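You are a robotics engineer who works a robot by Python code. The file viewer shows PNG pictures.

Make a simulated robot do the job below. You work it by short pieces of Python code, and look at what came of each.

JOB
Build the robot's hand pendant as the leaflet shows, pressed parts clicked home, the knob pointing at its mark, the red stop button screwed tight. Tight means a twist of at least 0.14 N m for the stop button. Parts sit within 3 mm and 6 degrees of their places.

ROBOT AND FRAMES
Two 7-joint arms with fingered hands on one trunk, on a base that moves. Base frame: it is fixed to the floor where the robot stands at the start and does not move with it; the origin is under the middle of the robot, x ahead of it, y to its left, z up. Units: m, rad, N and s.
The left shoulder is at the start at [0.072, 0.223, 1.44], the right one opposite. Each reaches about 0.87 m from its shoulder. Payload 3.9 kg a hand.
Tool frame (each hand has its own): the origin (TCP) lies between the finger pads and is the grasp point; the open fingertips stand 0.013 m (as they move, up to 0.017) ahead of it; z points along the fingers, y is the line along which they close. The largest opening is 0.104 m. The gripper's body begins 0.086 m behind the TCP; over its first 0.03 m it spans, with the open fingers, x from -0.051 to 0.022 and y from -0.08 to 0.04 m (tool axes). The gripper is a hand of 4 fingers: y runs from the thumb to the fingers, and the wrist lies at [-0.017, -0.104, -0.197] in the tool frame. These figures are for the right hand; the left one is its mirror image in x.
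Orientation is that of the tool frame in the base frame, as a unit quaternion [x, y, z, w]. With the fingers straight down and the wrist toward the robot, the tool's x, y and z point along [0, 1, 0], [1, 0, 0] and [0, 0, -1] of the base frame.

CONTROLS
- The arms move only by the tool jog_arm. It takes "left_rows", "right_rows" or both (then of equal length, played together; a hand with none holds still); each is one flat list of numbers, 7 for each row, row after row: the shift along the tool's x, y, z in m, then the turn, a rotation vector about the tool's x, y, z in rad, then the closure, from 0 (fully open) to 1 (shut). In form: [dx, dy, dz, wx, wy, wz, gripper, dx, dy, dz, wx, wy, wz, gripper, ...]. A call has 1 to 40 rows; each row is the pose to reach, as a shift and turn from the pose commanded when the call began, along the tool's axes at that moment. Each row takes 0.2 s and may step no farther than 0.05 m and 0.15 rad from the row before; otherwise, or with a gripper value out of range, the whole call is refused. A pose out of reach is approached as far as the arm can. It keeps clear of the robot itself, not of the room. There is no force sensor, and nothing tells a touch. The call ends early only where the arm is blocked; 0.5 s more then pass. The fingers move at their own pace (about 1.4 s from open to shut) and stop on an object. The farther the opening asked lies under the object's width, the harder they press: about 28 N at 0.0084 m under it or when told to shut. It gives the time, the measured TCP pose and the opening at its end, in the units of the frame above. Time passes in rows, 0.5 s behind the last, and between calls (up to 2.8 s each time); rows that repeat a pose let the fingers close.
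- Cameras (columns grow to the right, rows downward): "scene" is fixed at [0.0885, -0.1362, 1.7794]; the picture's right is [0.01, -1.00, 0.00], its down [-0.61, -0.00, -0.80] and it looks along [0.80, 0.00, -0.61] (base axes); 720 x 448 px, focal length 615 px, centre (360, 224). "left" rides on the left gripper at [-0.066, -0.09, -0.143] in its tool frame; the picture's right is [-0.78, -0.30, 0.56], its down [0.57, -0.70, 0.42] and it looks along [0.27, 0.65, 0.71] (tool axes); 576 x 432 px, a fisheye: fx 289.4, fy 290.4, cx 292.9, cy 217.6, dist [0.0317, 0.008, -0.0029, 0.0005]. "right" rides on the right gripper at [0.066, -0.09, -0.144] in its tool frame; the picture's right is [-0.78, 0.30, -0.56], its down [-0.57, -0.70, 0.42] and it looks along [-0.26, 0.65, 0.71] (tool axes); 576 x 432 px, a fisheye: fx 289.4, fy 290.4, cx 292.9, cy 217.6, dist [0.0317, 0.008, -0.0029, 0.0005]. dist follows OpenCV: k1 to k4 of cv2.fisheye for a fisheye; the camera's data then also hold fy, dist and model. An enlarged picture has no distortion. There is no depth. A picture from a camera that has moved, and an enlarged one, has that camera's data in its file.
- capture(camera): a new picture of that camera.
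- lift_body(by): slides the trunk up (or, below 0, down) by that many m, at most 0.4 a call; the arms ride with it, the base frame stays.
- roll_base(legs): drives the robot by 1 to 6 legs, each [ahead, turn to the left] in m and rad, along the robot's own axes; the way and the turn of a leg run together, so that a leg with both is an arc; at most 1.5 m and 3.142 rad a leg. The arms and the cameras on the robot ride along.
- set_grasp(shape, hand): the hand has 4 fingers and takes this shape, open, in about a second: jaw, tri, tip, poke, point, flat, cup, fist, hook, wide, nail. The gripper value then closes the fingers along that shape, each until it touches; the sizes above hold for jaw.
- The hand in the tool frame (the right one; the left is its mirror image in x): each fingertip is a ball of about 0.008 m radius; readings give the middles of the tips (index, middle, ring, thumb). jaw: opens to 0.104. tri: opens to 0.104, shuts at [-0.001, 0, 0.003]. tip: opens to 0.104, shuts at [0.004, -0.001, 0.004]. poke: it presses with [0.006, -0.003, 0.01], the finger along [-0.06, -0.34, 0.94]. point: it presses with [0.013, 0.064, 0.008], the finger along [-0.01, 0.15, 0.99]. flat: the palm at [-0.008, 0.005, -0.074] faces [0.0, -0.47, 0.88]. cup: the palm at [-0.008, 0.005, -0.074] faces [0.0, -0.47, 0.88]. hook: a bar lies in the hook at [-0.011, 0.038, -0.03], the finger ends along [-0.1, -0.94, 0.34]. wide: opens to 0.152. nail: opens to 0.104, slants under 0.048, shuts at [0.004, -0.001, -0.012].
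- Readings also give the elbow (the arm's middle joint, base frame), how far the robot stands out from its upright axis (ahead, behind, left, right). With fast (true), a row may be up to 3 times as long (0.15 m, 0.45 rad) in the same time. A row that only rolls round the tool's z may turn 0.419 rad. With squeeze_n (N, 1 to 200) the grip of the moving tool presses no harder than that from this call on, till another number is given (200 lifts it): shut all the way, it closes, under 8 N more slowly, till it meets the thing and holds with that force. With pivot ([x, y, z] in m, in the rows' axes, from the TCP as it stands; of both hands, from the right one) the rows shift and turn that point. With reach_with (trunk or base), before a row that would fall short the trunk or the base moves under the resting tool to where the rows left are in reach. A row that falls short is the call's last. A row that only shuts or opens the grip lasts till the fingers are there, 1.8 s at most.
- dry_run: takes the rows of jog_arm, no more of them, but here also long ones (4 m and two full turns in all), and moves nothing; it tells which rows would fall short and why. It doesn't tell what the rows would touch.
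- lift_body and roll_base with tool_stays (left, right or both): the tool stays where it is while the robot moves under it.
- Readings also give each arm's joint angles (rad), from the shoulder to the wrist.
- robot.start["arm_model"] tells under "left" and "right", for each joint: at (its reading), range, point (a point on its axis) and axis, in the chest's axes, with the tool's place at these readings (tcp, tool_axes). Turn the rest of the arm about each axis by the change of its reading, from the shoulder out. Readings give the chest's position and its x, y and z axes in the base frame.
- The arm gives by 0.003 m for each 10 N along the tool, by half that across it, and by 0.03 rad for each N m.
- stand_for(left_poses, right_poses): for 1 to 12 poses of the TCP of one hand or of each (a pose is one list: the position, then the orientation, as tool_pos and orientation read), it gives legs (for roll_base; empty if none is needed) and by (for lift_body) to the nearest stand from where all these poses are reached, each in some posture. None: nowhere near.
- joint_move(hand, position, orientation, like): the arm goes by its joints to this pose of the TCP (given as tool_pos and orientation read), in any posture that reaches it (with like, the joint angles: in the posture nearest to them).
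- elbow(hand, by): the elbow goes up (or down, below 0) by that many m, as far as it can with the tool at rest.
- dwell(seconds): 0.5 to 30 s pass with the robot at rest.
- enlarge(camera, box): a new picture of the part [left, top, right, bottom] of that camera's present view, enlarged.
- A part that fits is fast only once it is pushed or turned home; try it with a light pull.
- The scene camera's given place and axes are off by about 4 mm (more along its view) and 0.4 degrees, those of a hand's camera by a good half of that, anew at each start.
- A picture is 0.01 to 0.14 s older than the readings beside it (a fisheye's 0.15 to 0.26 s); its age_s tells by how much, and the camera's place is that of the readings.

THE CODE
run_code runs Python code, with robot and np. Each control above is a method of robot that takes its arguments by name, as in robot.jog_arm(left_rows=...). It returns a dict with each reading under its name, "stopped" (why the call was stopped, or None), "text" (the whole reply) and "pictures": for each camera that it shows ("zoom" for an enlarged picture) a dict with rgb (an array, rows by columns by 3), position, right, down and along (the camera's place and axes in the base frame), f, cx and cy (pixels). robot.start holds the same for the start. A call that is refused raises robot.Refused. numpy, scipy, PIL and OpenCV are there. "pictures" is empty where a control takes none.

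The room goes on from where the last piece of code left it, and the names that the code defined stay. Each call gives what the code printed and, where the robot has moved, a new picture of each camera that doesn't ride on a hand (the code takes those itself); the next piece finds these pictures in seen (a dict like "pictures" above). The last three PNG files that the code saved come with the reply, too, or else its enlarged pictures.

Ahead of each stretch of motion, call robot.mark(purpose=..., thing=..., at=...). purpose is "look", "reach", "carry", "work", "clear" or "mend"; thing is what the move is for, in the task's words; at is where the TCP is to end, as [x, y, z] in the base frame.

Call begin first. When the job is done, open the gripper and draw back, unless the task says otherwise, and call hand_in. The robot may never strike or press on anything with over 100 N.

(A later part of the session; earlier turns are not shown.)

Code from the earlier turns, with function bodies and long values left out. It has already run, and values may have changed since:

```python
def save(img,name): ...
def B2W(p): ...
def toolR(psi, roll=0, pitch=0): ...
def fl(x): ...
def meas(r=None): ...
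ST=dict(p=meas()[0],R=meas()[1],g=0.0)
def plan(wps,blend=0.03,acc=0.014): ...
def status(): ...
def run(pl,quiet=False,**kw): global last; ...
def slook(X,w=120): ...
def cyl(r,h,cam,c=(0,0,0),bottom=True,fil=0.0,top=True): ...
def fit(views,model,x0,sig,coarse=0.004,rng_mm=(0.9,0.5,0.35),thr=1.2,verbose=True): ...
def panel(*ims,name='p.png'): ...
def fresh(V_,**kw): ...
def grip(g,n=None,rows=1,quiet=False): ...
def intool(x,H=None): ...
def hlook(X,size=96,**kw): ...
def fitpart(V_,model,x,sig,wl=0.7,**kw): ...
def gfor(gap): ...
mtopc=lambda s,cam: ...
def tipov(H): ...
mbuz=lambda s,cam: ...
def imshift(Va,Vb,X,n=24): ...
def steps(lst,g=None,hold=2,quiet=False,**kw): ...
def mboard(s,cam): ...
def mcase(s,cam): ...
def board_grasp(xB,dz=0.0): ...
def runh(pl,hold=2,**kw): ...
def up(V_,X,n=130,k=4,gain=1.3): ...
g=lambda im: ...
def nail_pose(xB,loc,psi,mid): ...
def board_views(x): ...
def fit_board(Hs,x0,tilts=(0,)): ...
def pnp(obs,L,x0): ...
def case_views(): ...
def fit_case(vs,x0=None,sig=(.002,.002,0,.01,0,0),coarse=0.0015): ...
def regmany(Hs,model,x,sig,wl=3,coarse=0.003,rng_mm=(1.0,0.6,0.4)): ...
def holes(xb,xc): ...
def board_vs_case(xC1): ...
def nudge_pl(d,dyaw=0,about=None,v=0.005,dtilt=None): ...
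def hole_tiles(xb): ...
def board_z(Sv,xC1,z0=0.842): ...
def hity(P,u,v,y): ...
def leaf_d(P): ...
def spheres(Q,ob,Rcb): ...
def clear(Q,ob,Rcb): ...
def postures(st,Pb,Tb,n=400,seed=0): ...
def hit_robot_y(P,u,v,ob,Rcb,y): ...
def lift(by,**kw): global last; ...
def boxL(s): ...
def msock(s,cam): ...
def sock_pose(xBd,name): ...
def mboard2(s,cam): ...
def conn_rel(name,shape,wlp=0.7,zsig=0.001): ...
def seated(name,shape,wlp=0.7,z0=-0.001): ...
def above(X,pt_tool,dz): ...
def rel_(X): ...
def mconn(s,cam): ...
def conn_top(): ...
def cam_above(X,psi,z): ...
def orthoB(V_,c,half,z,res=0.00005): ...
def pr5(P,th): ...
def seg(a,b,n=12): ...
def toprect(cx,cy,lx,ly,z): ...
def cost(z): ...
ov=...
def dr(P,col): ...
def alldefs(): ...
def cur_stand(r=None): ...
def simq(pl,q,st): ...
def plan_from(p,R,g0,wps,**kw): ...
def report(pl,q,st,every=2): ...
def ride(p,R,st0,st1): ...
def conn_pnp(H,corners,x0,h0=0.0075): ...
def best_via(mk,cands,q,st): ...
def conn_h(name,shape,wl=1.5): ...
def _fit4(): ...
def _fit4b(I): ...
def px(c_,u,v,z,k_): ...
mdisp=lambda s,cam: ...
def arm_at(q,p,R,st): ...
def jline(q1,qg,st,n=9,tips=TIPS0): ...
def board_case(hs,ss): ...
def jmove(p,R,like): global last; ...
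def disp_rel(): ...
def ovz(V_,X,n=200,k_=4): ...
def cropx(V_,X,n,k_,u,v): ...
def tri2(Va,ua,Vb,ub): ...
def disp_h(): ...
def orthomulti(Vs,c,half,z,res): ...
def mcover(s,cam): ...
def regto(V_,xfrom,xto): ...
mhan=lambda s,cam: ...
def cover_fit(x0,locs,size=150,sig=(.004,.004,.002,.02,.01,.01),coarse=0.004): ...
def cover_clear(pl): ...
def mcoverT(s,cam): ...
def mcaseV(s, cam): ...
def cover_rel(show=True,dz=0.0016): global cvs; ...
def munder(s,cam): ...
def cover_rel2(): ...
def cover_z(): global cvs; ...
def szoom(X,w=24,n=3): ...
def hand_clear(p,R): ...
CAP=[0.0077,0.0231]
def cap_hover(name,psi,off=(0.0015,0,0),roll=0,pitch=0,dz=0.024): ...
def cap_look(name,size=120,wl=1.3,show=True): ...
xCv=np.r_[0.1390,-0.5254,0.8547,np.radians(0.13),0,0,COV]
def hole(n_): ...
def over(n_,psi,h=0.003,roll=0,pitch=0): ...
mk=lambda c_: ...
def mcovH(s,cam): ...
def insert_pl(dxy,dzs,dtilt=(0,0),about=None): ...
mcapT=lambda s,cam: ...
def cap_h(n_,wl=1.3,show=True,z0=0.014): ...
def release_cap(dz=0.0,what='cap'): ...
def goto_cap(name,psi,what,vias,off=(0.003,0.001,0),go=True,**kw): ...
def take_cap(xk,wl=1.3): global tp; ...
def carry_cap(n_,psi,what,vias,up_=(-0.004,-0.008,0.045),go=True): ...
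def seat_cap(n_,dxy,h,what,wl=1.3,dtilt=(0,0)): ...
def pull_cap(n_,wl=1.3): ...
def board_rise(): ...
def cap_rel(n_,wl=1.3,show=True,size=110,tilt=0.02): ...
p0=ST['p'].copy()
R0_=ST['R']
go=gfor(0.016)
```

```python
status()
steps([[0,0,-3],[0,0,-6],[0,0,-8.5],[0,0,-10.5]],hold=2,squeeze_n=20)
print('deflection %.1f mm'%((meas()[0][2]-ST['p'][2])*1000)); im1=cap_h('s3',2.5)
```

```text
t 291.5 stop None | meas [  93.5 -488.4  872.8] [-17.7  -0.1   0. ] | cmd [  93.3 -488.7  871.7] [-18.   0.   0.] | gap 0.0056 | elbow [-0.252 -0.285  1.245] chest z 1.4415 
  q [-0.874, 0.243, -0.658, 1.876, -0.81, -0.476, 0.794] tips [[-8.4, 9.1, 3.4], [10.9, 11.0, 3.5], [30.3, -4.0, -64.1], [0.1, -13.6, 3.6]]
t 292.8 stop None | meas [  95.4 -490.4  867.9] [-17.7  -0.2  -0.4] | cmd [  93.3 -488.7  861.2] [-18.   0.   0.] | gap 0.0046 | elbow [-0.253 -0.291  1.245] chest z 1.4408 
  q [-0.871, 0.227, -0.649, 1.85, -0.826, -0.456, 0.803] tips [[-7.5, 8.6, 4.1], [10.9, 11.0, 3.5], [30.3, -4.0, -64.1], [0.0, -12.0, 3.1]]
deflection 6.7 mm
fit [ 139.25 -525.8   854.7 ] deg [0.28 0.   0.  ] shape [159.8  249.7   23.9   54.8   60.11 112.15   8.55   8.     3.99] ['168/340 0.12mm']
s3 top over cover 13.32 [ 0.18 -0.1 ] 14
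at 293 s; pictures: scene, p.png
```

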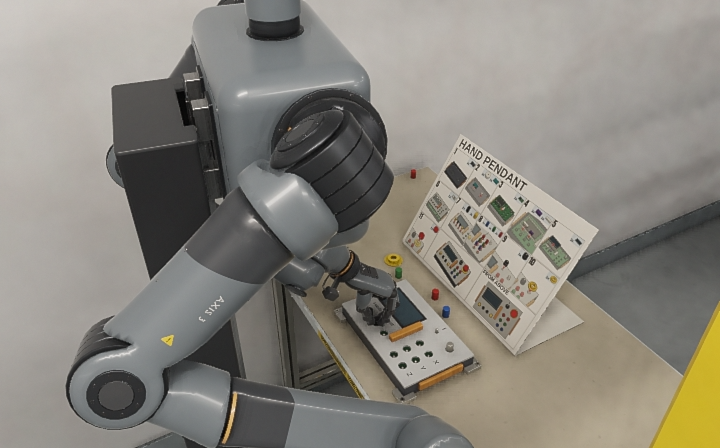

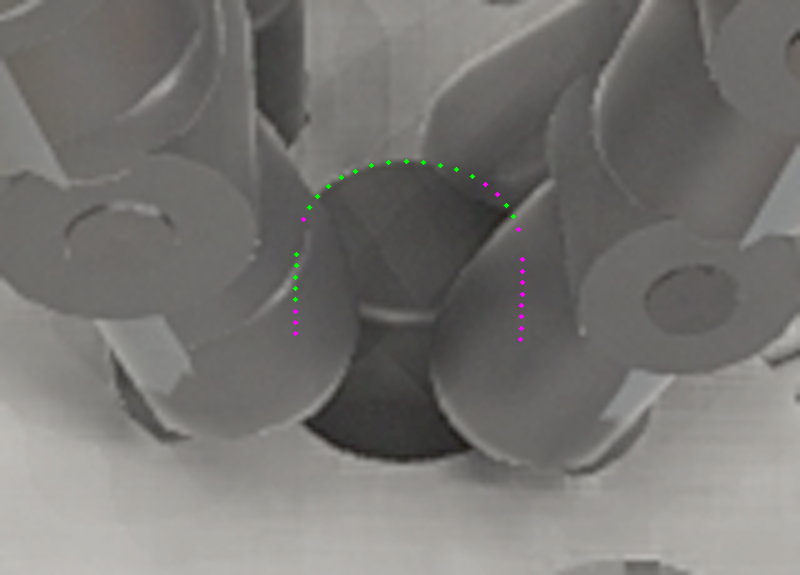

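```python
_=pull_cap('s3',2.5); board_rise()
```

```text
pull: deflection 1.3 mm
fit [ 139.06 -525.54  854.7 ] deg [0.28 0.   0.  ] shape [159.8  249.7   23.9   54.8   60.11 112.15   8.55   8.     3.99] ['176/340 0.14mm']
s3 top over cover 14.81 [-0.1   0.06] 12
stems rose (mm) [('s4', np.float64(-0.28)), ('xL', np.float64(0.1)), ('xR', np.float64(0.01)), ('yL', np.float64(0.01)), ('yR', np.float64(-0.12)), ('zL', np.float64(-0.23)), ('zR', np.float64(-0.16))]
at 295 s; pictures: scene, p.png
```

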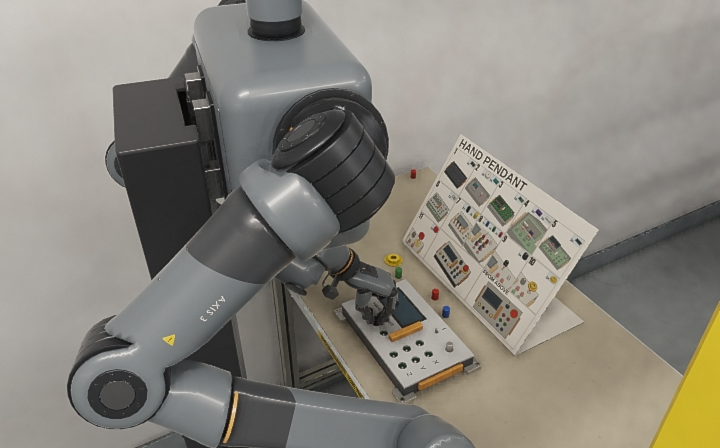

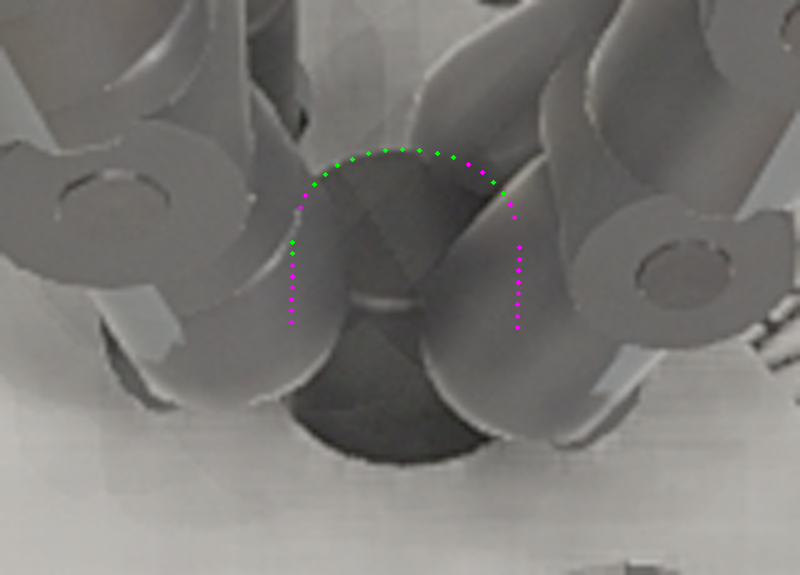

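```python
status()
def snap():
    return dict(c=case_views(),h1=hlook(hole('s1')+[0,0,0.008],90),h2=hlook(hole('s2')+[0,0,0.008],90),h3=hlook(hole('s4')+[0,0,0],90))
A1=snap(); panel(g(A1['h1']['rgb']),g(A1['h2']['rgb']),g(A1['c'][0]['rgb']))
```

```text
t 294.6 stop None | meas [  93.3 -489.3  872.4] [-17.6  -0.1  -0.1] | cmd [  93.3 -488.7  871.1] [-18.   0.   0.] | gap 0.004 | elbow [-0.252 -0.285  1.244] chest z 1.4402 
  q [-0.878, 0.236, -0.654, 1.868, -0.815, -0.469, 0.796] tips [[-7.5, 8.6, 4.1], [11.6, 10.8, 4.7], [30.3, -4.0, -64.1], [0.0, -12.0, 3.1]]
at 295 s; pictures: p.png
```

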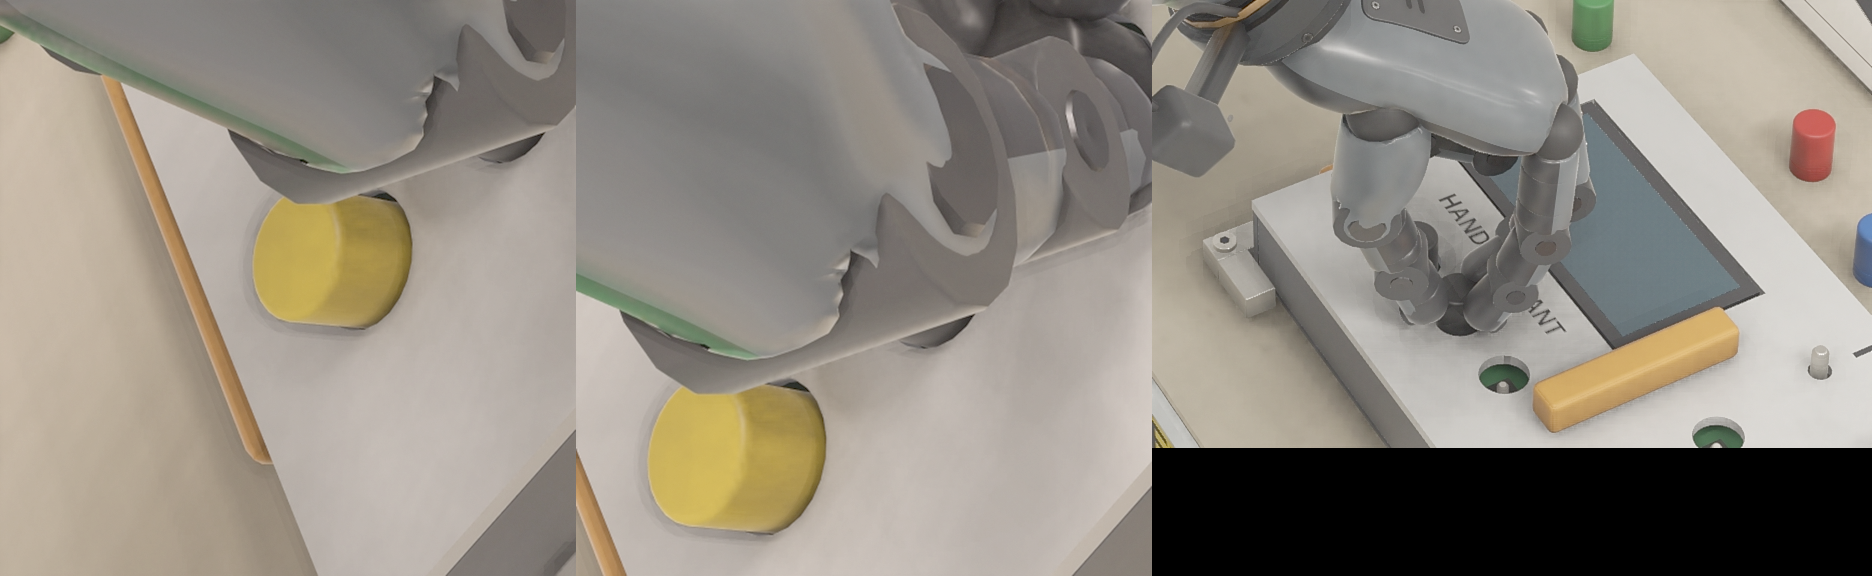

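```python
robot.mark(purpose='work',thing='black cap',at=fl(B2W(ST['p'])))
p0=ST['p'].copy(); R0_=ST['R']; go=gfor(0.016)
run([(p0,R0_,go),(p0+[0,0,-0.0035],R0_,go),(p0+[0,0,-0.0035],R0_,go)],squeeze_n=12)
im0=cap_h('s3',2.5,show=False); A2=snap()
grip(1.0)
steps([[0,0,2],[0,0,4]],hold=1)
im1=cap_h('s3',2.5,show=False,z0=0.015); A3=snap(); panel(im0,im1)
for a_,b_ in((A2,A1),(A2,A3)):
    print([(n_,imshift(a_['c'][i],b_['c'][i],X_,n=n)[0].round(2)) for n_,i,X_,n in(('cover NL',0,(0.059,-0.402,0.8547),10),('s4 stem',0,tuple(hole('s4')+[0,0,-0.005]),6),('glass',0,(0.187,-0.521,0.8556),10),('stud',1,(0.185,-0.6155,0.87),14),('cover NR',1,(0.059,-0.650,0.854),10))])
```

```text
t 296.2 stop None | meas [  92.3 -487.9  866.8] [-17.7  -0.1  -0.1] | cmd [  93.3 -488.7  867.6] [-18.   0.   0.] | gap 0.016 | elbow [-0.252 -0.286  1.243] chest z 1.4402 
  q [-0.873, 0.23, -0.649, 1.854, -0.819, -0.457, 0.799] tips [[-8.6, 16.5, 3.8], [11.3, 15.4, 3.8], [29.4, -6.3, -55.1], [-0.7, -16.8, 4.1]]
fit [ 139.07 -525.53  854.7 ] deg [0.28 0.   0.  ] shape [159.8  249.7   23.9   54.8   60.11 112.15   8.55   8.     3.99] ['176/340 0.13mm']
s3 top over cover 14.38 [-0.23  0.13] 18
t 297.1 stop None | meas [  92.2 -487.8  866.8] [-17.6  -0.1  -0.1] | cmd [  93.3 -488.7  867.6] [-18.   0.   0.] | gap 0.0081 | elbow [-0.252 -0.286  1.243] chest z 1.4402 
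  q [-0.874, 0.23, -0.649, 1.854, -0.82, -0.459, 0.799] tips [[-8.3, 11.6, 4.2], [11.2, 12.2, 4.3], [29.4, -6.3, -55.1], [0.2, -12.9, 3.1]]
t 298.0 stop None | meas [  93.3 -487.7  871.4] [-17.6  -0.1  -0.1] | cmd [  93.3 -488.7  871.6] [-18.   0.   0.] | gap 0.0066 | elbow [-0.253 -0.286  1.245] chest z 1.4402 
  q [-0.874, 0.236, -0.654, 1.868, -0.812, -0.469, 0.794] tips [[-7.7, 11.1, 3.0], [11.5, 12.2, 4.8], [29.5, -6.7, -61.5], [0.1, -12.2, 2.6]]
fit [ 139.06 -525.53  854.7 ] deg [0.28 0.   0.  ] shape [159.8  249.7   23.9   54.8   60.11 112.15   8.55   8.     3.99] ['175/340 0.14mm']
s3 top over cover 17.89 [ 0.16 -0.09] 18
[('cover NL', array([-0.02,  0.04])), ('s4 stem', array([0.06, 0.01])), ('glass', array([ 0.05, -0.1 ])), ('stud', array([-0.  ,  0.01])), ('cover NR', array([0.01, 0.  ]))]
[('cover NL', array([-0.04,  0.02])), ('s4 stem', array([-0.2 ,  0.03])), ('glass', array([ 0.06, -0.06])), ('stud', array([-0.38,  0.08])), ('cover NR', array([0.  , 0.01]))]
at 298 s; pictures: scene, p.png
```

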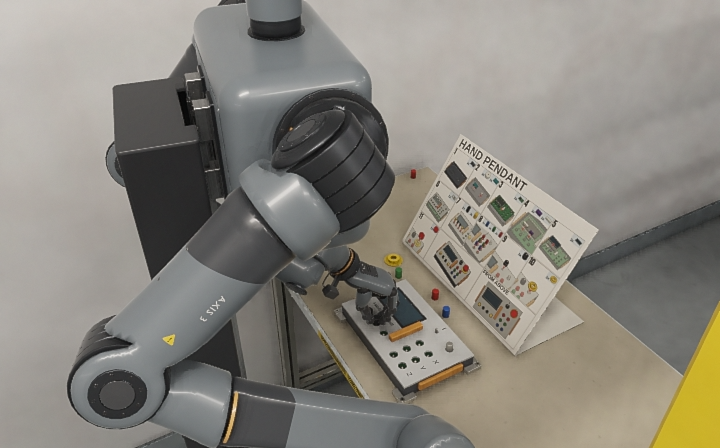

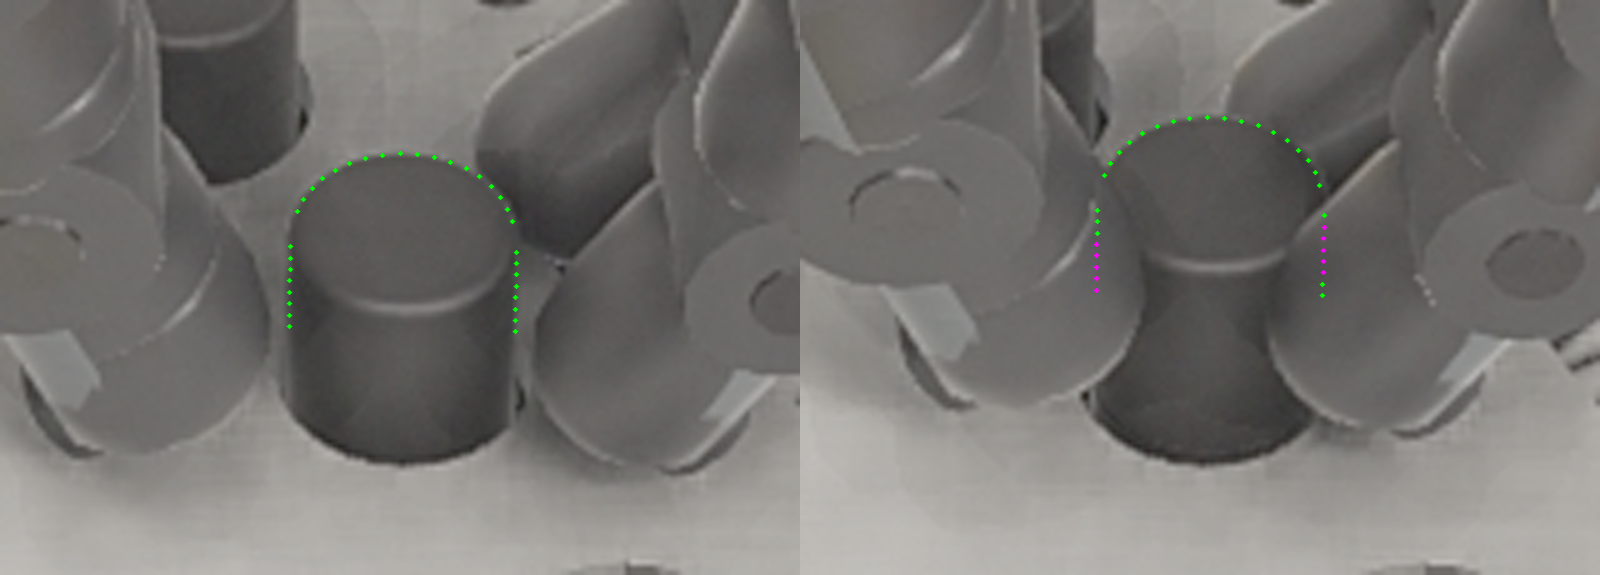

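```python
robot.mark(purpose='work',thing='black cap',at=fl(B2W(ST['p']+[0,0,0.008])))
p0=ST['p'].copy(); R0_=ST['R']; go=gfor(0.016)
PT=np.array([-0.0036,-0.0012,0.0])   # between index and thumb when shut
sh=-(R0_@(PT-np.array([0.0015,-0.0005,0])))
run([(p0+[0,0,-0.002],R0_,1),(p0+[0,0,-0.004],R0_,1),(p0+[0,0,-0.004],R0_,go),(p0+[0,0,0.003],R0_,go),(p0+[0,0,0.012]+0.5*sh,R0_,go),(p0+[0,0,0.014]+sh,R0_,go),(p0+[0,0,0.014]+sh,R0_,1.0)],squeeze_n=200)
def cap_pose(n_,wl=2.5,z0=0.014,size=100,tilt=0.05):
    xt=hole(n_); p,R=meas()
    Hs=[hlook(xt+[0,0,0.007],size),hlook(p+R@np.array([-0.04,-0.01,0.02]),150)]
    Hr,T=regmany(Hs,mcover,xCv,(.003,.003,.0007,.004,.002,.002),wl=2.5,coarse=0.004,rng_mm=(1.0,0.6,0.4,0.3))
    S=regmany([slook(xt)],mcover,xCv,(.001,.001,0,.002,0,0),wl=2.5,coarse=0.001)[0][0]
    m=lambda s,cam:cyl(s[0],0.012,cam,c=(0,0,-0.012),fil=0.001,bottom=False)
    Q=[fresh(Hr[0],wl=wl),fresh(S,wl=wl)]
    x=fit(Q,m,np.r_[xt+[0,0,z0],0,0,0,CAP],[.002,.002,.003,0,tilt,tilt,0,0],coarse=0,rng_mm=(1,0.6,0.4),verbose=False)
    print(n_,'top rel. hole',((x[:3]-xt)*1000).round(2),'tilt',np.degrees(x[4:6]).round(1),[int(q['ov'][-1][1].sum()) for q in Q])
    return [ovz(Q[0],xt+[0,0,0.007],330,2),ovz(Q[1],xt+[0,0,0.008],110,6)]
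ims=cap_pose('s3'); ims2=cap_pose('s1',1.3); ims3=cap_pose('s2')
hh=lambda L:np.hstack([np.pad(i,((0,480-i.shape[0]),(0,0),(0,0))) for i in L])
save(np.vstack([hh(ims),hh(ims3),hh(ims2)]),'p.png')
```

```text
t 301.6 stop None | meas [  95.  -484.4  885.8] [-17.6  -0.1  -0.1] | cmd [  95.6 -484.1  885.6] [-18.   0.   0.] | gap 0.0 | elbow [-0.254 -0.275  1.249] chest z 1.4402 
  q [-0.888, 0.271, -0.665, 1.93, -0.775, -0.503, 0.768] tips [[-6.1, 6.2, 4.0], [11.0, 3.2, 2.4], [30.6, -6.7, -57.1], [0.6, -0.1, 2.4]]
fit [ 139.5  -527.81  854.5 ] deg [0.24 0.08 0.17] shape [159.8  249.7   23.9   54.8   60.11 112.15   8.55   8.     3.99] ['32/340 0.12mm', '81/340 0.12mm']
fit [ 139.06 -525.55  854.7 ] deg [0.27 0.   0.  ] shape [159.8  249.7   23.9   54.8   60.11 112.15   8.55   8.     3.99] ['191/340 0.15mm']
s3 top rel. hole [ 0.04  0.37 14.21] tilt [-0.9 -0.3] [16, 24]
fit [ 139.83 -527.87  854.02] deg [ 0.09 -0.22  0.01] shape [159.8  249.7   23.9   54.8   60.11 112.15   8.55   8.     3.99] ['33/340 0.07mm', '75/340 0.13mm']
fit [ 139.   -525.62  854.7 ] deg [0.21 0.   0.  ] shape [159.8  249.7   23.9   54.8   60.11 112.15   8.55   8.     3.99] ['114/340 0.17mm']
s1 top rel. hole [ 1.83  2.83 10.37] tilt [ 0.5 -1. ] [21, 7]
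fit [ 139.43 -527.77  854.62] deg [0.21 0.01 0.19] shape [159.8  249.7   23.9   54.8   60.11 112.15   8.55   8.     3.99] ['35/340 0.13mm', '83/340 0.14mm']
fit [ 139.03 -525.58  854.7 ] deg [0.27 0.   0.  ] shape [159.8  249.7   23.9   54.8   60.11 112.15   8.55   8.     3.99] ['147/340 0.16mm']
s2 top rel. hole [-0.59  0.57 13.62] tilt [-2.6  0.8] [24, 17]
at 302 s; pictures: scene, p.png
```

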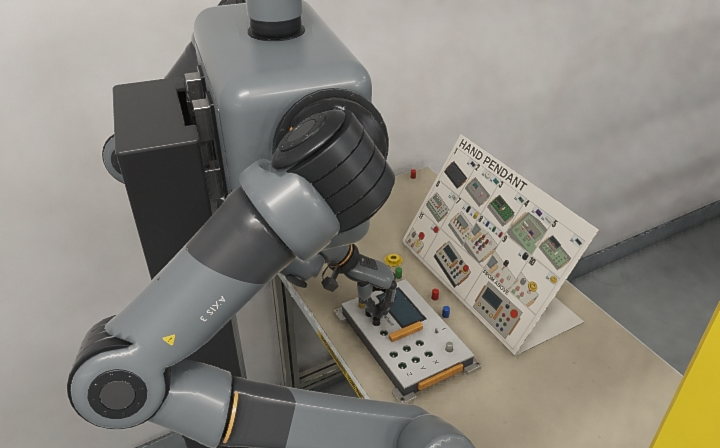

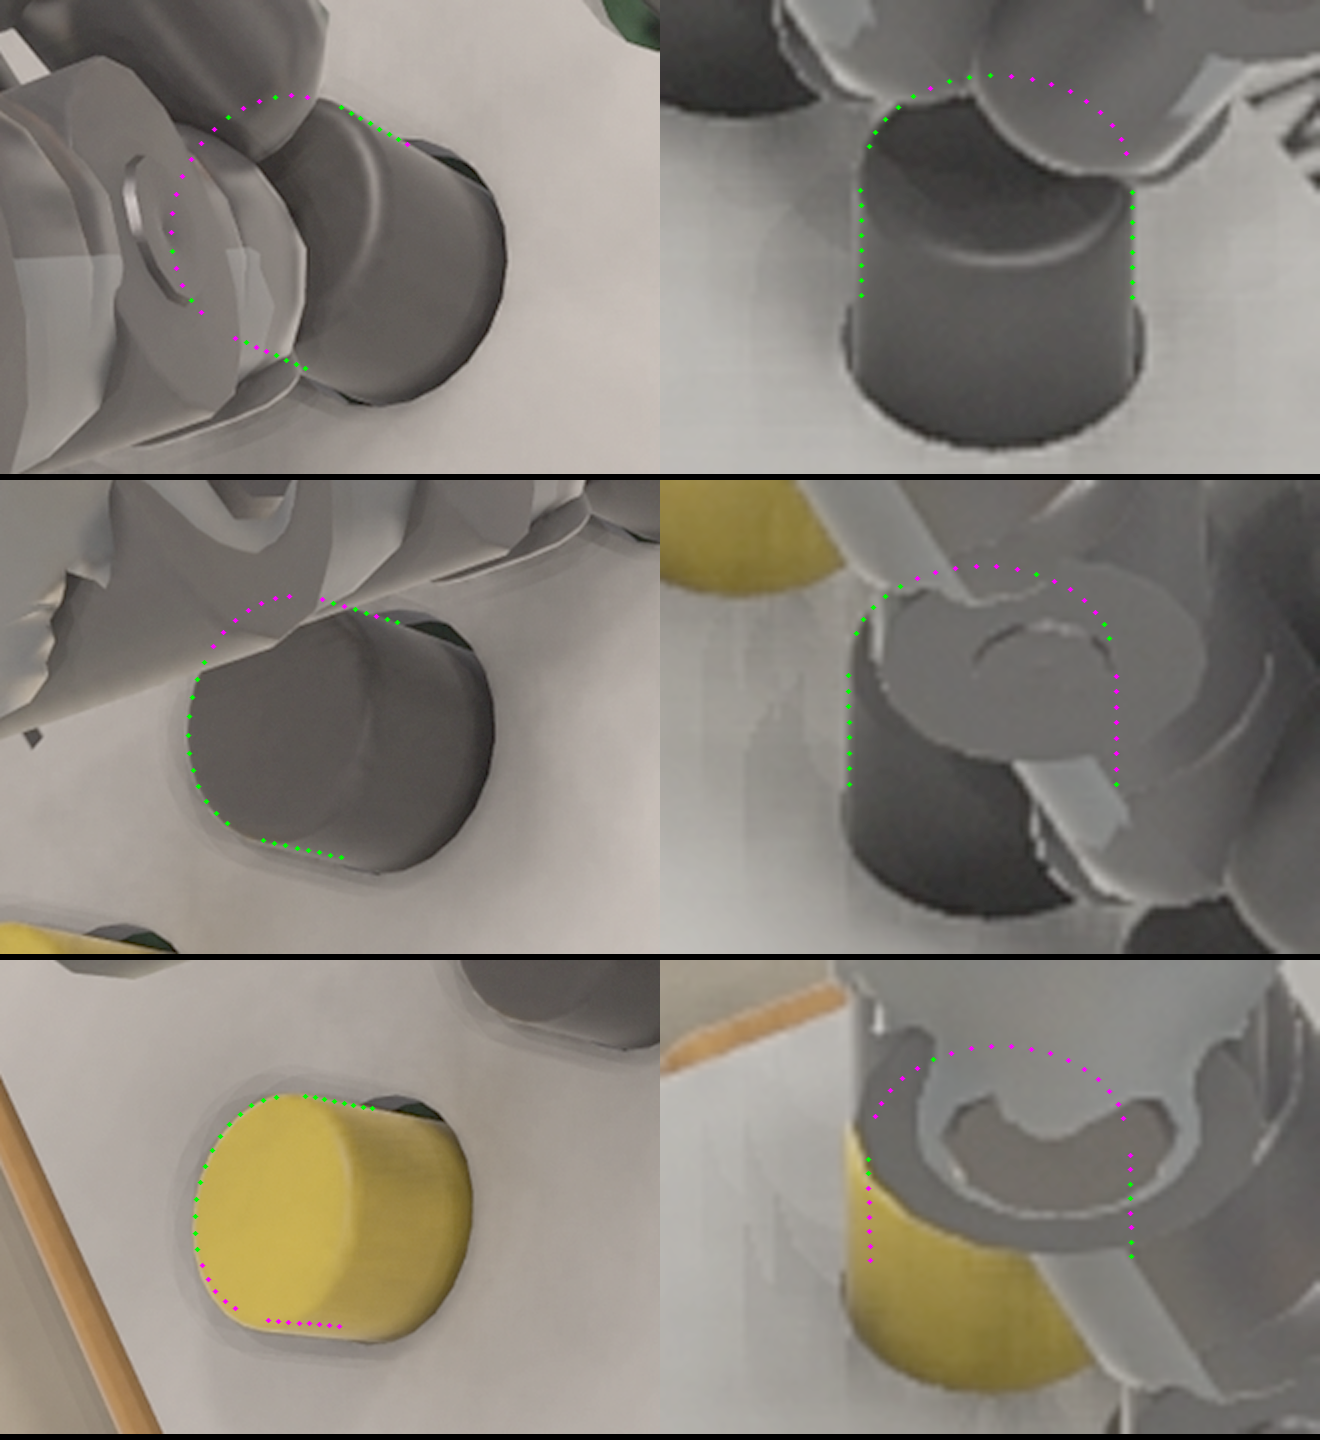

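```python
p0=ST['p'].copy(); R0_=ST['R']; yt=R0_[:,1]; xt_=R0_[:,0]
b0=p0-0.0045*yt-0.0004*xt_
run([(b0+[0,0,-0.002],R0_,1),(b0+[0,0,-0.0055],R0_,1)]+[(b0+[0,0,-0.0065-d]-yt*d*0.22,R0_,1) for d in(0.002,0.005,0.008,0.0105,0.0105,0.0105)])
print('deflection %.1f mm'%((meas()[0][2]-ST['p'][2])*1000))
ims=cap_pose('s3'); panel(*ims)
```

```text
t 303.7 stop None | meas [  92.3 -486.8  878.1] [-17.6  -0.3  -1. ] | cmd [  89.  -482.4  868.6] [-18.   0.   0.] | gap 0.0 | elbow [-0.262 -0.288  1.251] chest z 1.4408 
  q [-0.901, 0.241, -0.646, 1.892, -0.822, -0.445, 0.794] tips [[-7.1, 4.5, 3.5], [11.3, 2.1, 3.1], [30.1, -4.6, -63.3], [1.4, -1.7, 2.1]]
deflection 9.5 mm
fit [ 139.25 -527.42  854.02] deg [0.23 0.09 0.17] shape [159.8  249.7   23.9   54.8   60.11 112.15   8.55   8.     3.99] ['30/340 0.12mm', '69/340 0.12mm']
fit [ 138.95 -525.56  854.7 ] deg [0.27 0.   0.  ] shape [159.8  249.7   23.9   54.8   60.11 112.15   8.55   8.     3.99] ['181/340 0.13mm']
s3 top rel. hole [ 0.23  0.36 14.06] tilt [-2.6 -0.1] [12, 18]
at 305 s; pictures: scene, p.png
```

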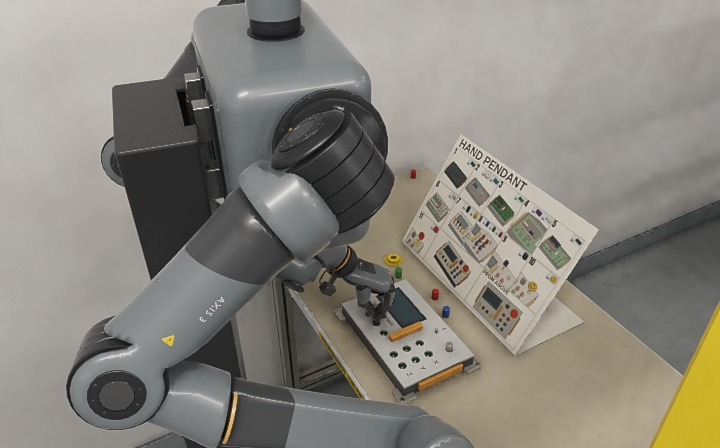

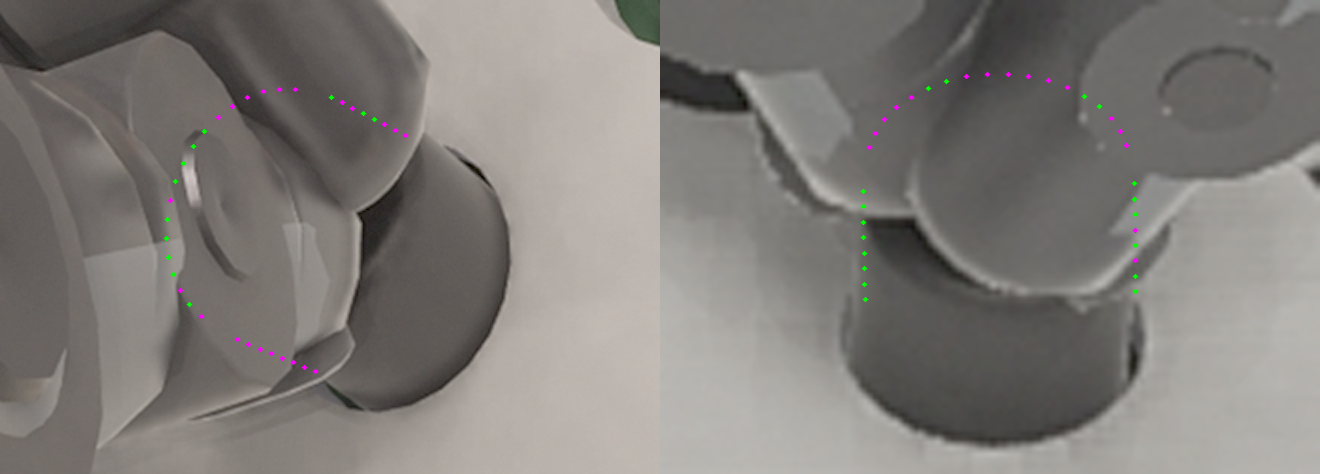

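```python
p1=ST['p'].copy(); pg=np.array([0.0933,-0.4887,0.8676])
run([(p1+[0.0012,-0.0005,0.006],R0_,1),(p1+[0.002,-0.0008,0.013],R0_,1),(np.r_[pg[:2],0.884],R0_,1),(np.r_[pg[:2],0.884],R0_,gfor(0.018))],squeeze_n=12)
ims=cap_pose('s3',z0=0.013); ims2=cap_pose('s2',z0=0.013); save(np.vstack([hh(ims),hh(ims2)]),'p.png')
```

```text
t 306.3 stop None | meas [  92.2 -487.6  882.5] [-17.7  -0.2  -0.1] | cmd [  93.3 -488.7  884. ] [-18.   0.   0.] | gap 0.0175 | elbow [-0.257 -0.282  1.25 ] chest z 1.44 
  q [-0.894, 0.251, -0.667, 1.918, -0.794, -0.496, 0.77] tips [[-7.9, 16.7, 3.8], [11.3, 15.7, 4.6], [30.9, -6.7, -54.6], [0.5, -17.9, 3.0]]
fit [ 138.85 -526.81  853.68] deg [0.22 0.04 0.02] shape [159.8  249.7   23.9   54.8   60.11 112.15   8.55   8.     3.99] ['26/340 0.12mm', '73/340 0.11mm']
fit [ 139.02 -525.52  854.7 ] deg [0.28 0.   0.  ] shape [159.8  249.7   23.9   54.8   60.11 112.15   8.55   8.     3.99] ['178/340 0.12mm']
s3 top rel. hole [-0.27  0.64 13.19] tilt [-1.3  1.4] [23, 34]
fit [ 139.05 -526.86  853.28] deg [ 0.08 -0.22  0.05] shape [159.8  249.7   23.9   54.8   60.11 112.15   8.55   8.     3.99] ['25/340 0.09mm', '70/340 0.12mm']
fit [ 139.   -525.53  854.7 ] deg [0.27 0.   0.  ] shape [159.8  249.7   23.9   54.8   60.11 112.15   8.55   8.     3.99] ['133/340 0.14mm']
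s2 top rel. hole [-0.32  0.89 13.35] tilt [-1.7 -0.9] [5, 26]
at 306 s; pictures: scene, p.png
```

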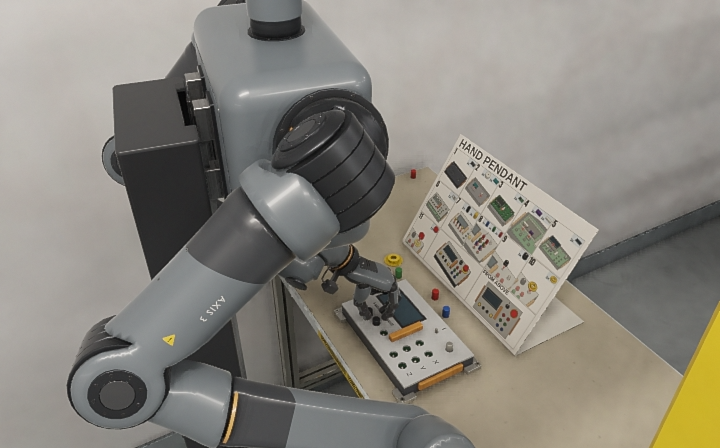

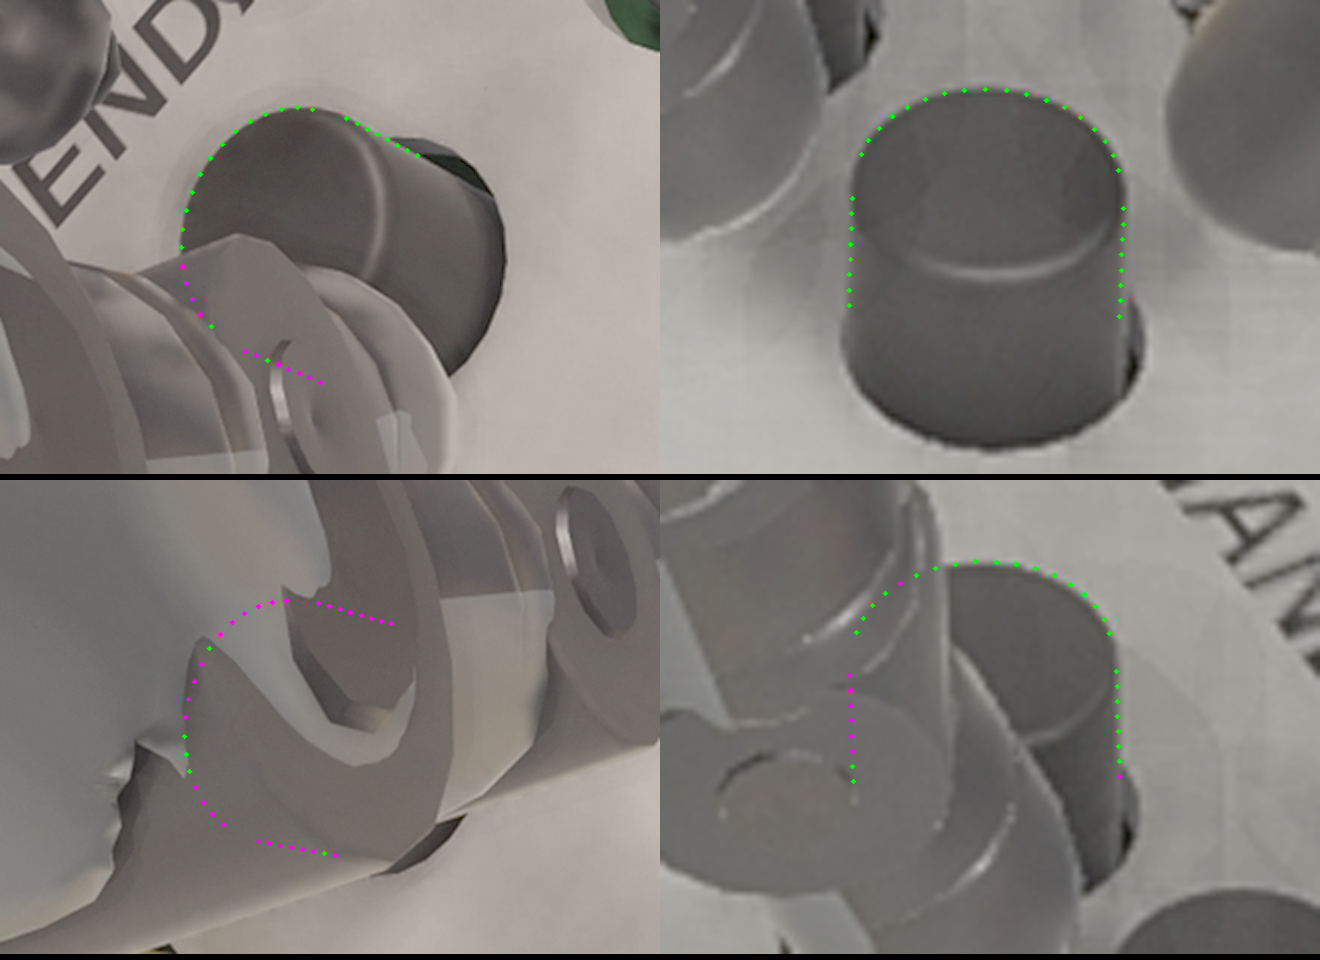

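```python
R0_=ST['R']; go=ST['g']
pq=ST['p']+[0.0003,0.0002,0]
run([(np.r_[pq[:2],0.877],R0_,go),(np.r_[pq[:2],0.8705],R0_,go),(np.r_[pq[:2],0.8680],R0_,go),(np.r_[pq[:2],0.8680],R0_,1.0)])
A2=snap(); im0=cap_h('s3',2.5,show=False)
steps([[0,0,1.8],[0,0,3.6]],hold=1)
im1=cap_h('s3',2.5,show=False,z0=0.015); A3=snap(); panel(im0,im1)
def moved(a_,b_): print([(n_,imshift(a_['c'][i],b_['c'][i],X_,n=n)[0].round(2)) for n_,i,X_,n in(('cover NL',0,(0.059,-0.402,0.8547),10),('s4 stem',0,tuple(hole('s4')+[0,0,-0.005]),6),('glass',0,(0.187,-0.521,0.8556),10),('stud',1,(0.185,-0.6155,0.87),14),('cover NR',1,(0.059,-0.650,0.854),10))])
moved(A2,A3)
```

```text
t 308.3 stop None | meas [  92.7 -490.2  868.1] [-17.7  -0.2  -0.1] | cmd [  93.6 -488.5  868. ] [-18.   0.   0.] | gap 0.0065 | elbow [-0.252 -0.292  1.246] chest z 1.44 
  q [-0.876, 0.223, -0.646, 1.854, -0.815, -0.457, 0.787] tips [[-8.1, 9.6, 3.4], [11.0, 12.3, 4.4], [30.4, -7.2, -56.4], [-0.1, -12.9, 2.9]]
fit [ 139.01 -525.54  854.7 ] deg [0.28 0.   0.  ] shape [159.8  249.7   23.9   54.8   60.11 112.15   8.55   8.     3.99] ['173/340 0.13mm']
s3 top over cover 13.50 [-0.39  0.24] 13
t 309.3 stop None | meas [  94.4 -488.7  872.2] [-17.7  -0.2  -0.1] | cmd [  93.6 -488.5  871.6] [-18.   0.   0.] | gap 0.0061 | elbow [-0.253 -0.285  1.247] chest z 1.44 
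  q [-0.881, 0.229, -0.651, 1.869, -0.81, -0.464, 0.782] tips [[-8.1, 9.6, 3.4], [11.0, 12.3, 4.4], [30.2, -4.8, -62.8], [-0.7, -11.7, 3.3]]
fit [ 139.02 -525.53  854.7 ] deg [0.28 0.   0.  ] shape [159.8  249.7   23.9   54.8   60.11 112.15   8.55   8.     3.99] ['173/340 0.13mm']
s3 top over cover 17.33 [-0.09  0.06] 17
[('cover NL', array([ 0.03, -0.03])), ('s4 stem', array([ 0.03, -0.02])), ('glass', array([ 0.07, -0.06])), ('stud', array([-0.02,  0.02])), ('cover NR', array([-0.02, -0.02]))]
at 309 s; pictures: scene, p.png
```

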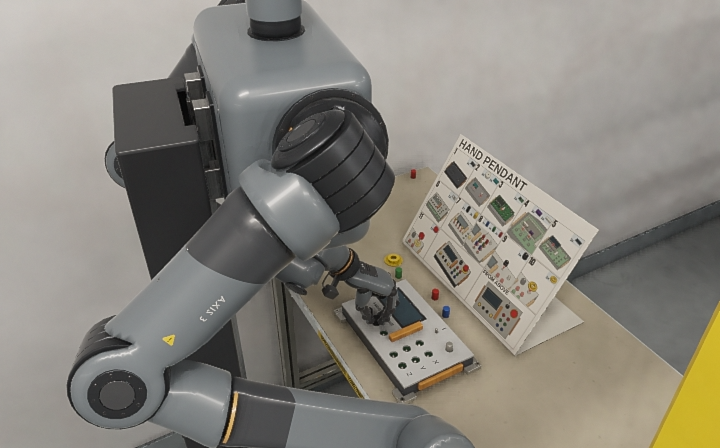

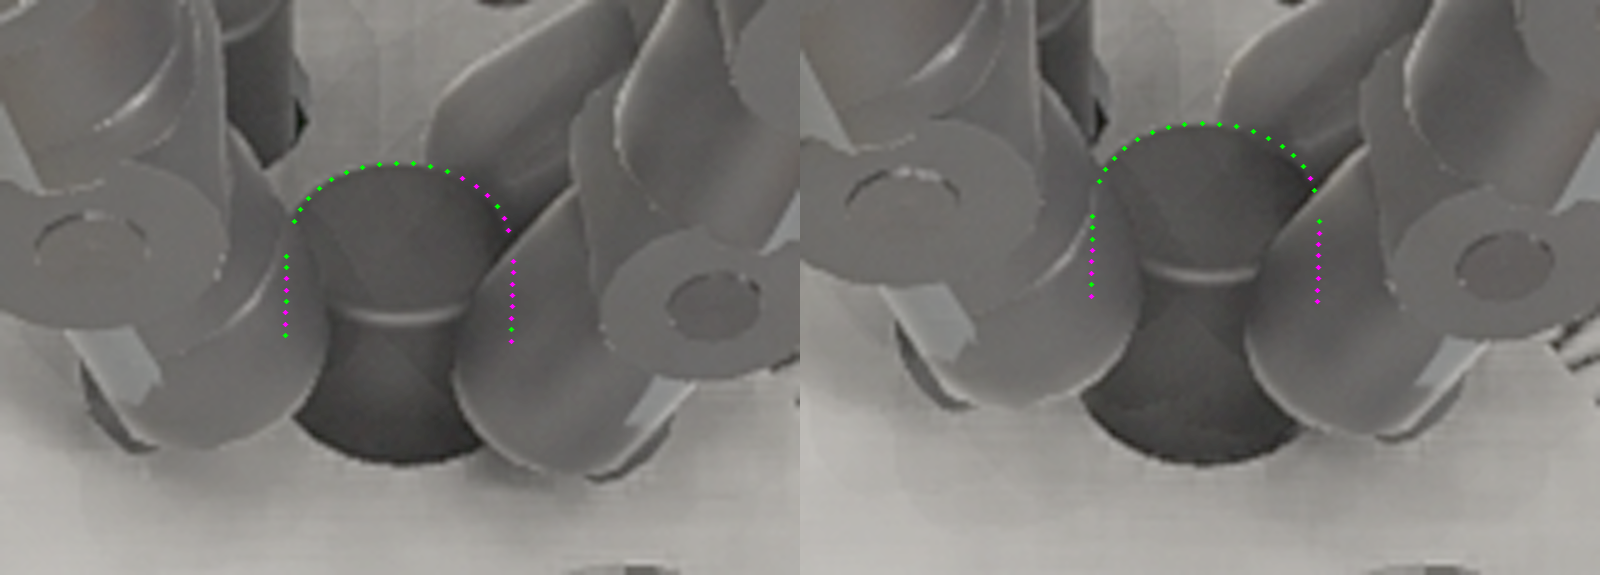

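```python
p0=ST['p'].copy(); R0_=ST['R']; go=gfor(0.017)
run([(p0+[-0.0005,0,-0.003],R0_,1),(p0+[-0.001,0.0003,-0.006],R0_,1),(p0+[-0.0015,0.0005,-0.009],R0_,1),(p0+[-0.0015,0.0005,-0.009],R0_,1),(p0+[-0.0005,0,-0.004],R0_,1),(p0+[-0.0005,0,-0.004],R0_,go)],quiet=True)
im0=cap_h('s3',2.5,show=False)
robot.mark(purpose='reach',thing='black cap',at=fl(B2W(p0+[0,0.0296,-0.003])))
Rn=toolR(-10); c_=hole('s2')+[-0.0002,-0.0005,0]; t2=np.r_[c_[:2]-(Rn@np.array([0.0015,-0.0006,0]))[:2],0.8682]
pl=plan([(ST['p']+[0,0,0.017],R0_,go,0.012),(t2+[0,0,0.017],Rn,go,0.015),(t2,Rn,go,0.008)],blend=0.004)
runh(pl,hold=2)
im1=cap_h('s2',2.5,show=False); p,R=meas()
H=hlook(p+R@np.array([0,0,0.008]),100); x1=fitpart(H,lambda s,cam:cyl(s[0],0.012,cam,c=(0,0,-0.012),fil=0.001,bottom=False),np.r_[c_[:2],0.867,0,0,0,CAP],[.003,.003,0],wl=2.5,coarse=0.003); print('cap in tool',(intool(x1)[0]*1000).round(1))
panel(im0,im1); save(ov(H,1.5),'a.png')
```

```text
fit [ 139.01 -525.54  854.7 ] deg [0.28 0.   0.  ] shape [159.8  249.7   23.9   54.8   60.11 112.15   8.55   8.     3.99] ['175/340 0.14mm']
s3 top over cover 13.35 [-0.51  0.3 ] 18
t 313.7 stop None | meas [  93.9 -458.9  868.9] [-10.   -0.1   0. ] | cmd [  95.  -458.4  868.2] [-10.   0.   0.] | gap 0.0172 | elbow [-0.259 -0.291  1.251] chest z 1.4393 
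  q [-0.918, 0.222, -0.592, 1.862, -0.901, -0.457, 0.953] tips [[-8.2, 15.6, 3.8], [10.7, 16.4, 3.5], [30.0, -7.0, -53.8], [0.1, -17.1, 3.2]]
fit [ 138.98 -525.62  854.7 ] deg [0.25 0.   0.  ] shape [159.8  249.7   23.9   54.8   60.11 112.15   8.55   8.     3.99] ['150/340 0.17mm']
s2 top over cover 13.65 [-0.43  0.26] 15
fit [  95.15 -457.52  867.  ] deg [0. 0. 0.] shape [ 7.7 23.1] ['23/34 0.11mm']
cap in tool [1.6 1.  1.9]
at 314 s; pictures: scene, p.png, a.png
```

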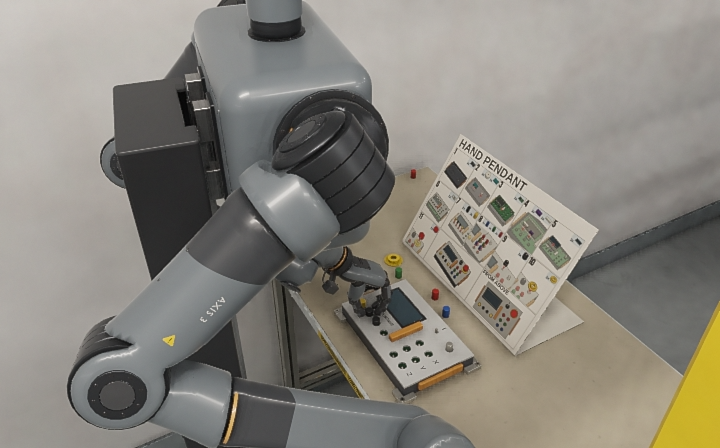

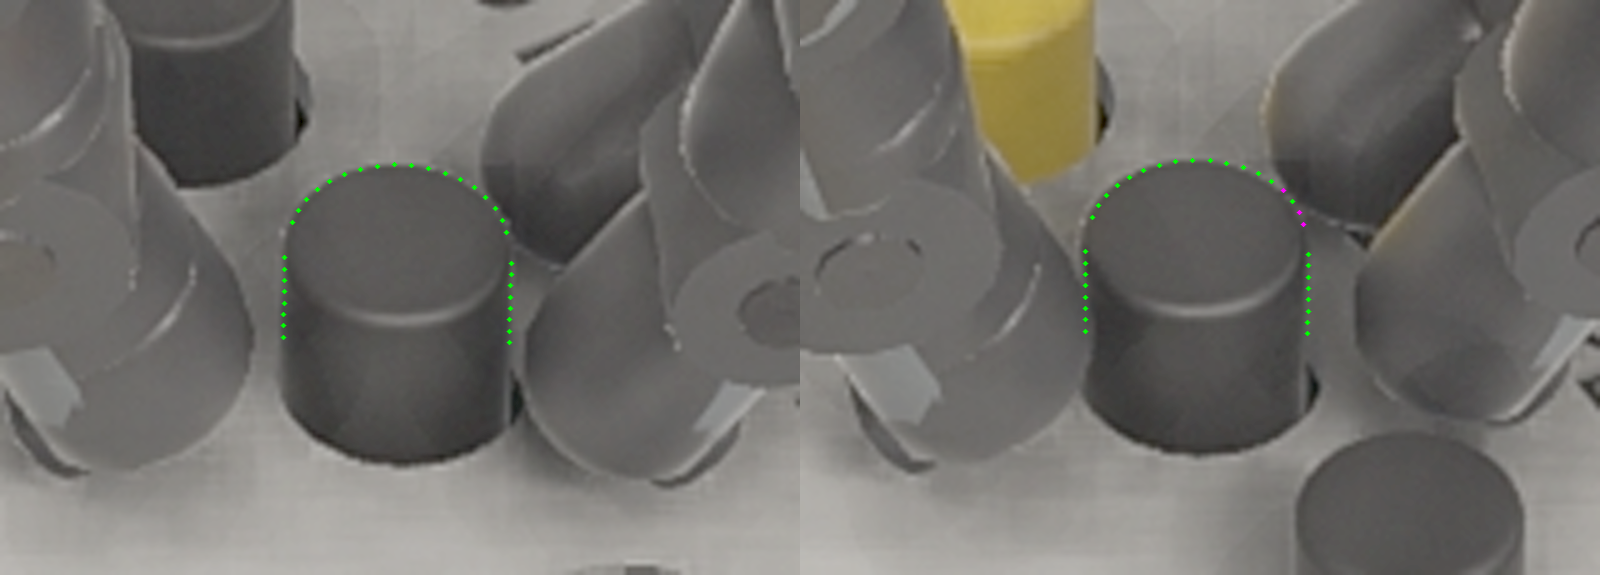

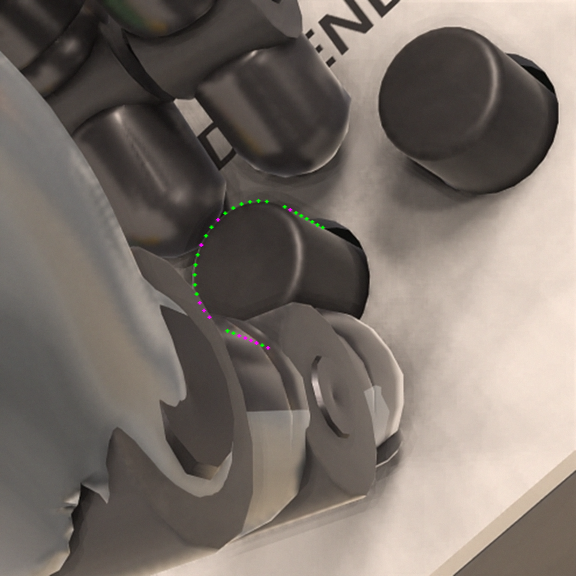

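```python
robot.mark(purpose='work',thing='black cap',at=fl(B2W(ST['p'])))
A1=snap()
grip(1.0,7)
A2=snap(); im0=cap_h('s2',2.5,show=False)
steps([[0,0,2],[0,0,4]],hold=1)
im1=cap_h('s2',2.5,show=False,z0=0.015); A3=snap(); panel(im0,im1)
moved(A1,A2); moved(A2,A3)
print('s3 top',imshift(A2['c'][0],A3['c'][0],tuple(hole('s3')+[0,0,0.0135]),n=22))
```

```text
t 315.0 stop None | meas [  93.8 -458.9  869. ] [-10.   0.   0.] | cmd [  95.  -458.4  868.2] [-10.   0.   0.] | gap 0.0059 | elbow [-0.259 -0.291  1.251] chest z 1.4393 
  q [-0.918, 0.222, -0.592, 1.862, -0.901, -0.457, 0.953] tips [[-8.0, 10.5, 3.6], [11.2, 11.4, 4.3], [30.2, -7.1, -57.8], [-0.1, -14.3, 3.1]]
fit [ 138.98 -525.63  854.7 ] deg [0.23 0.   0.  ] shape [159.8  249.7   23.9   54.8   60.11 112.15   8.55   8.     3.99] ['152/340 0.17mm']
s2 top over cover 13.66 [-0.34  0.2 ] 16
t 316.1 stop None | meas [  95.6 -458.7  871.9] [-10.   -0.1   0. ] | cmd [  95.  -458.4  872.2] [-10.   0.   0.] | gap 0.0062 | elbow [-0.261 -0.289  1.254] chest z 1.4393 
  q [-0.922, 0.229, -0.597, 1.878, -0.89, -0.468, 0.946] tips [[-8.0, 10.5, 3.6], [11.4, 11.5, 4.2], [30.4, -4.4, -63.3], [0.2, -12.7, 3.1]]
fit [ 139.04 -525.25  854.7 ] deg [0.17 0.   0.  ] shape [159.8  249.7   23.9   54.8   60.11 112.15   8.55   8.     3.99] ['155/340 0.17mm']
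s2 top over cover 17.99 [-0.08  0.06] 14
[('cover NL', array([-0.01,  0.03])), ('s4 stem', array([-0.11, -0.1 ])), ('glass', array([ 0.14, -0.08])), ('stud', array([-0.23,  0.06])), ('cover NR', array([ 0.01, -0.01]))]
[('cover NL', array([-0.12, -0.99])), ('s4 stem', array([ 0.45, -1.34])), ('glass', array([ 0.42, -0.5 ])), ('stud', array([ 0.09, -0.48])), ('cover NR', array([-1.21, -0.84]))]
s3 top (array([ 1.0506, -1.2093]), np.float32(0.87666404))
at 316 s; pictures: scene, p.png
```

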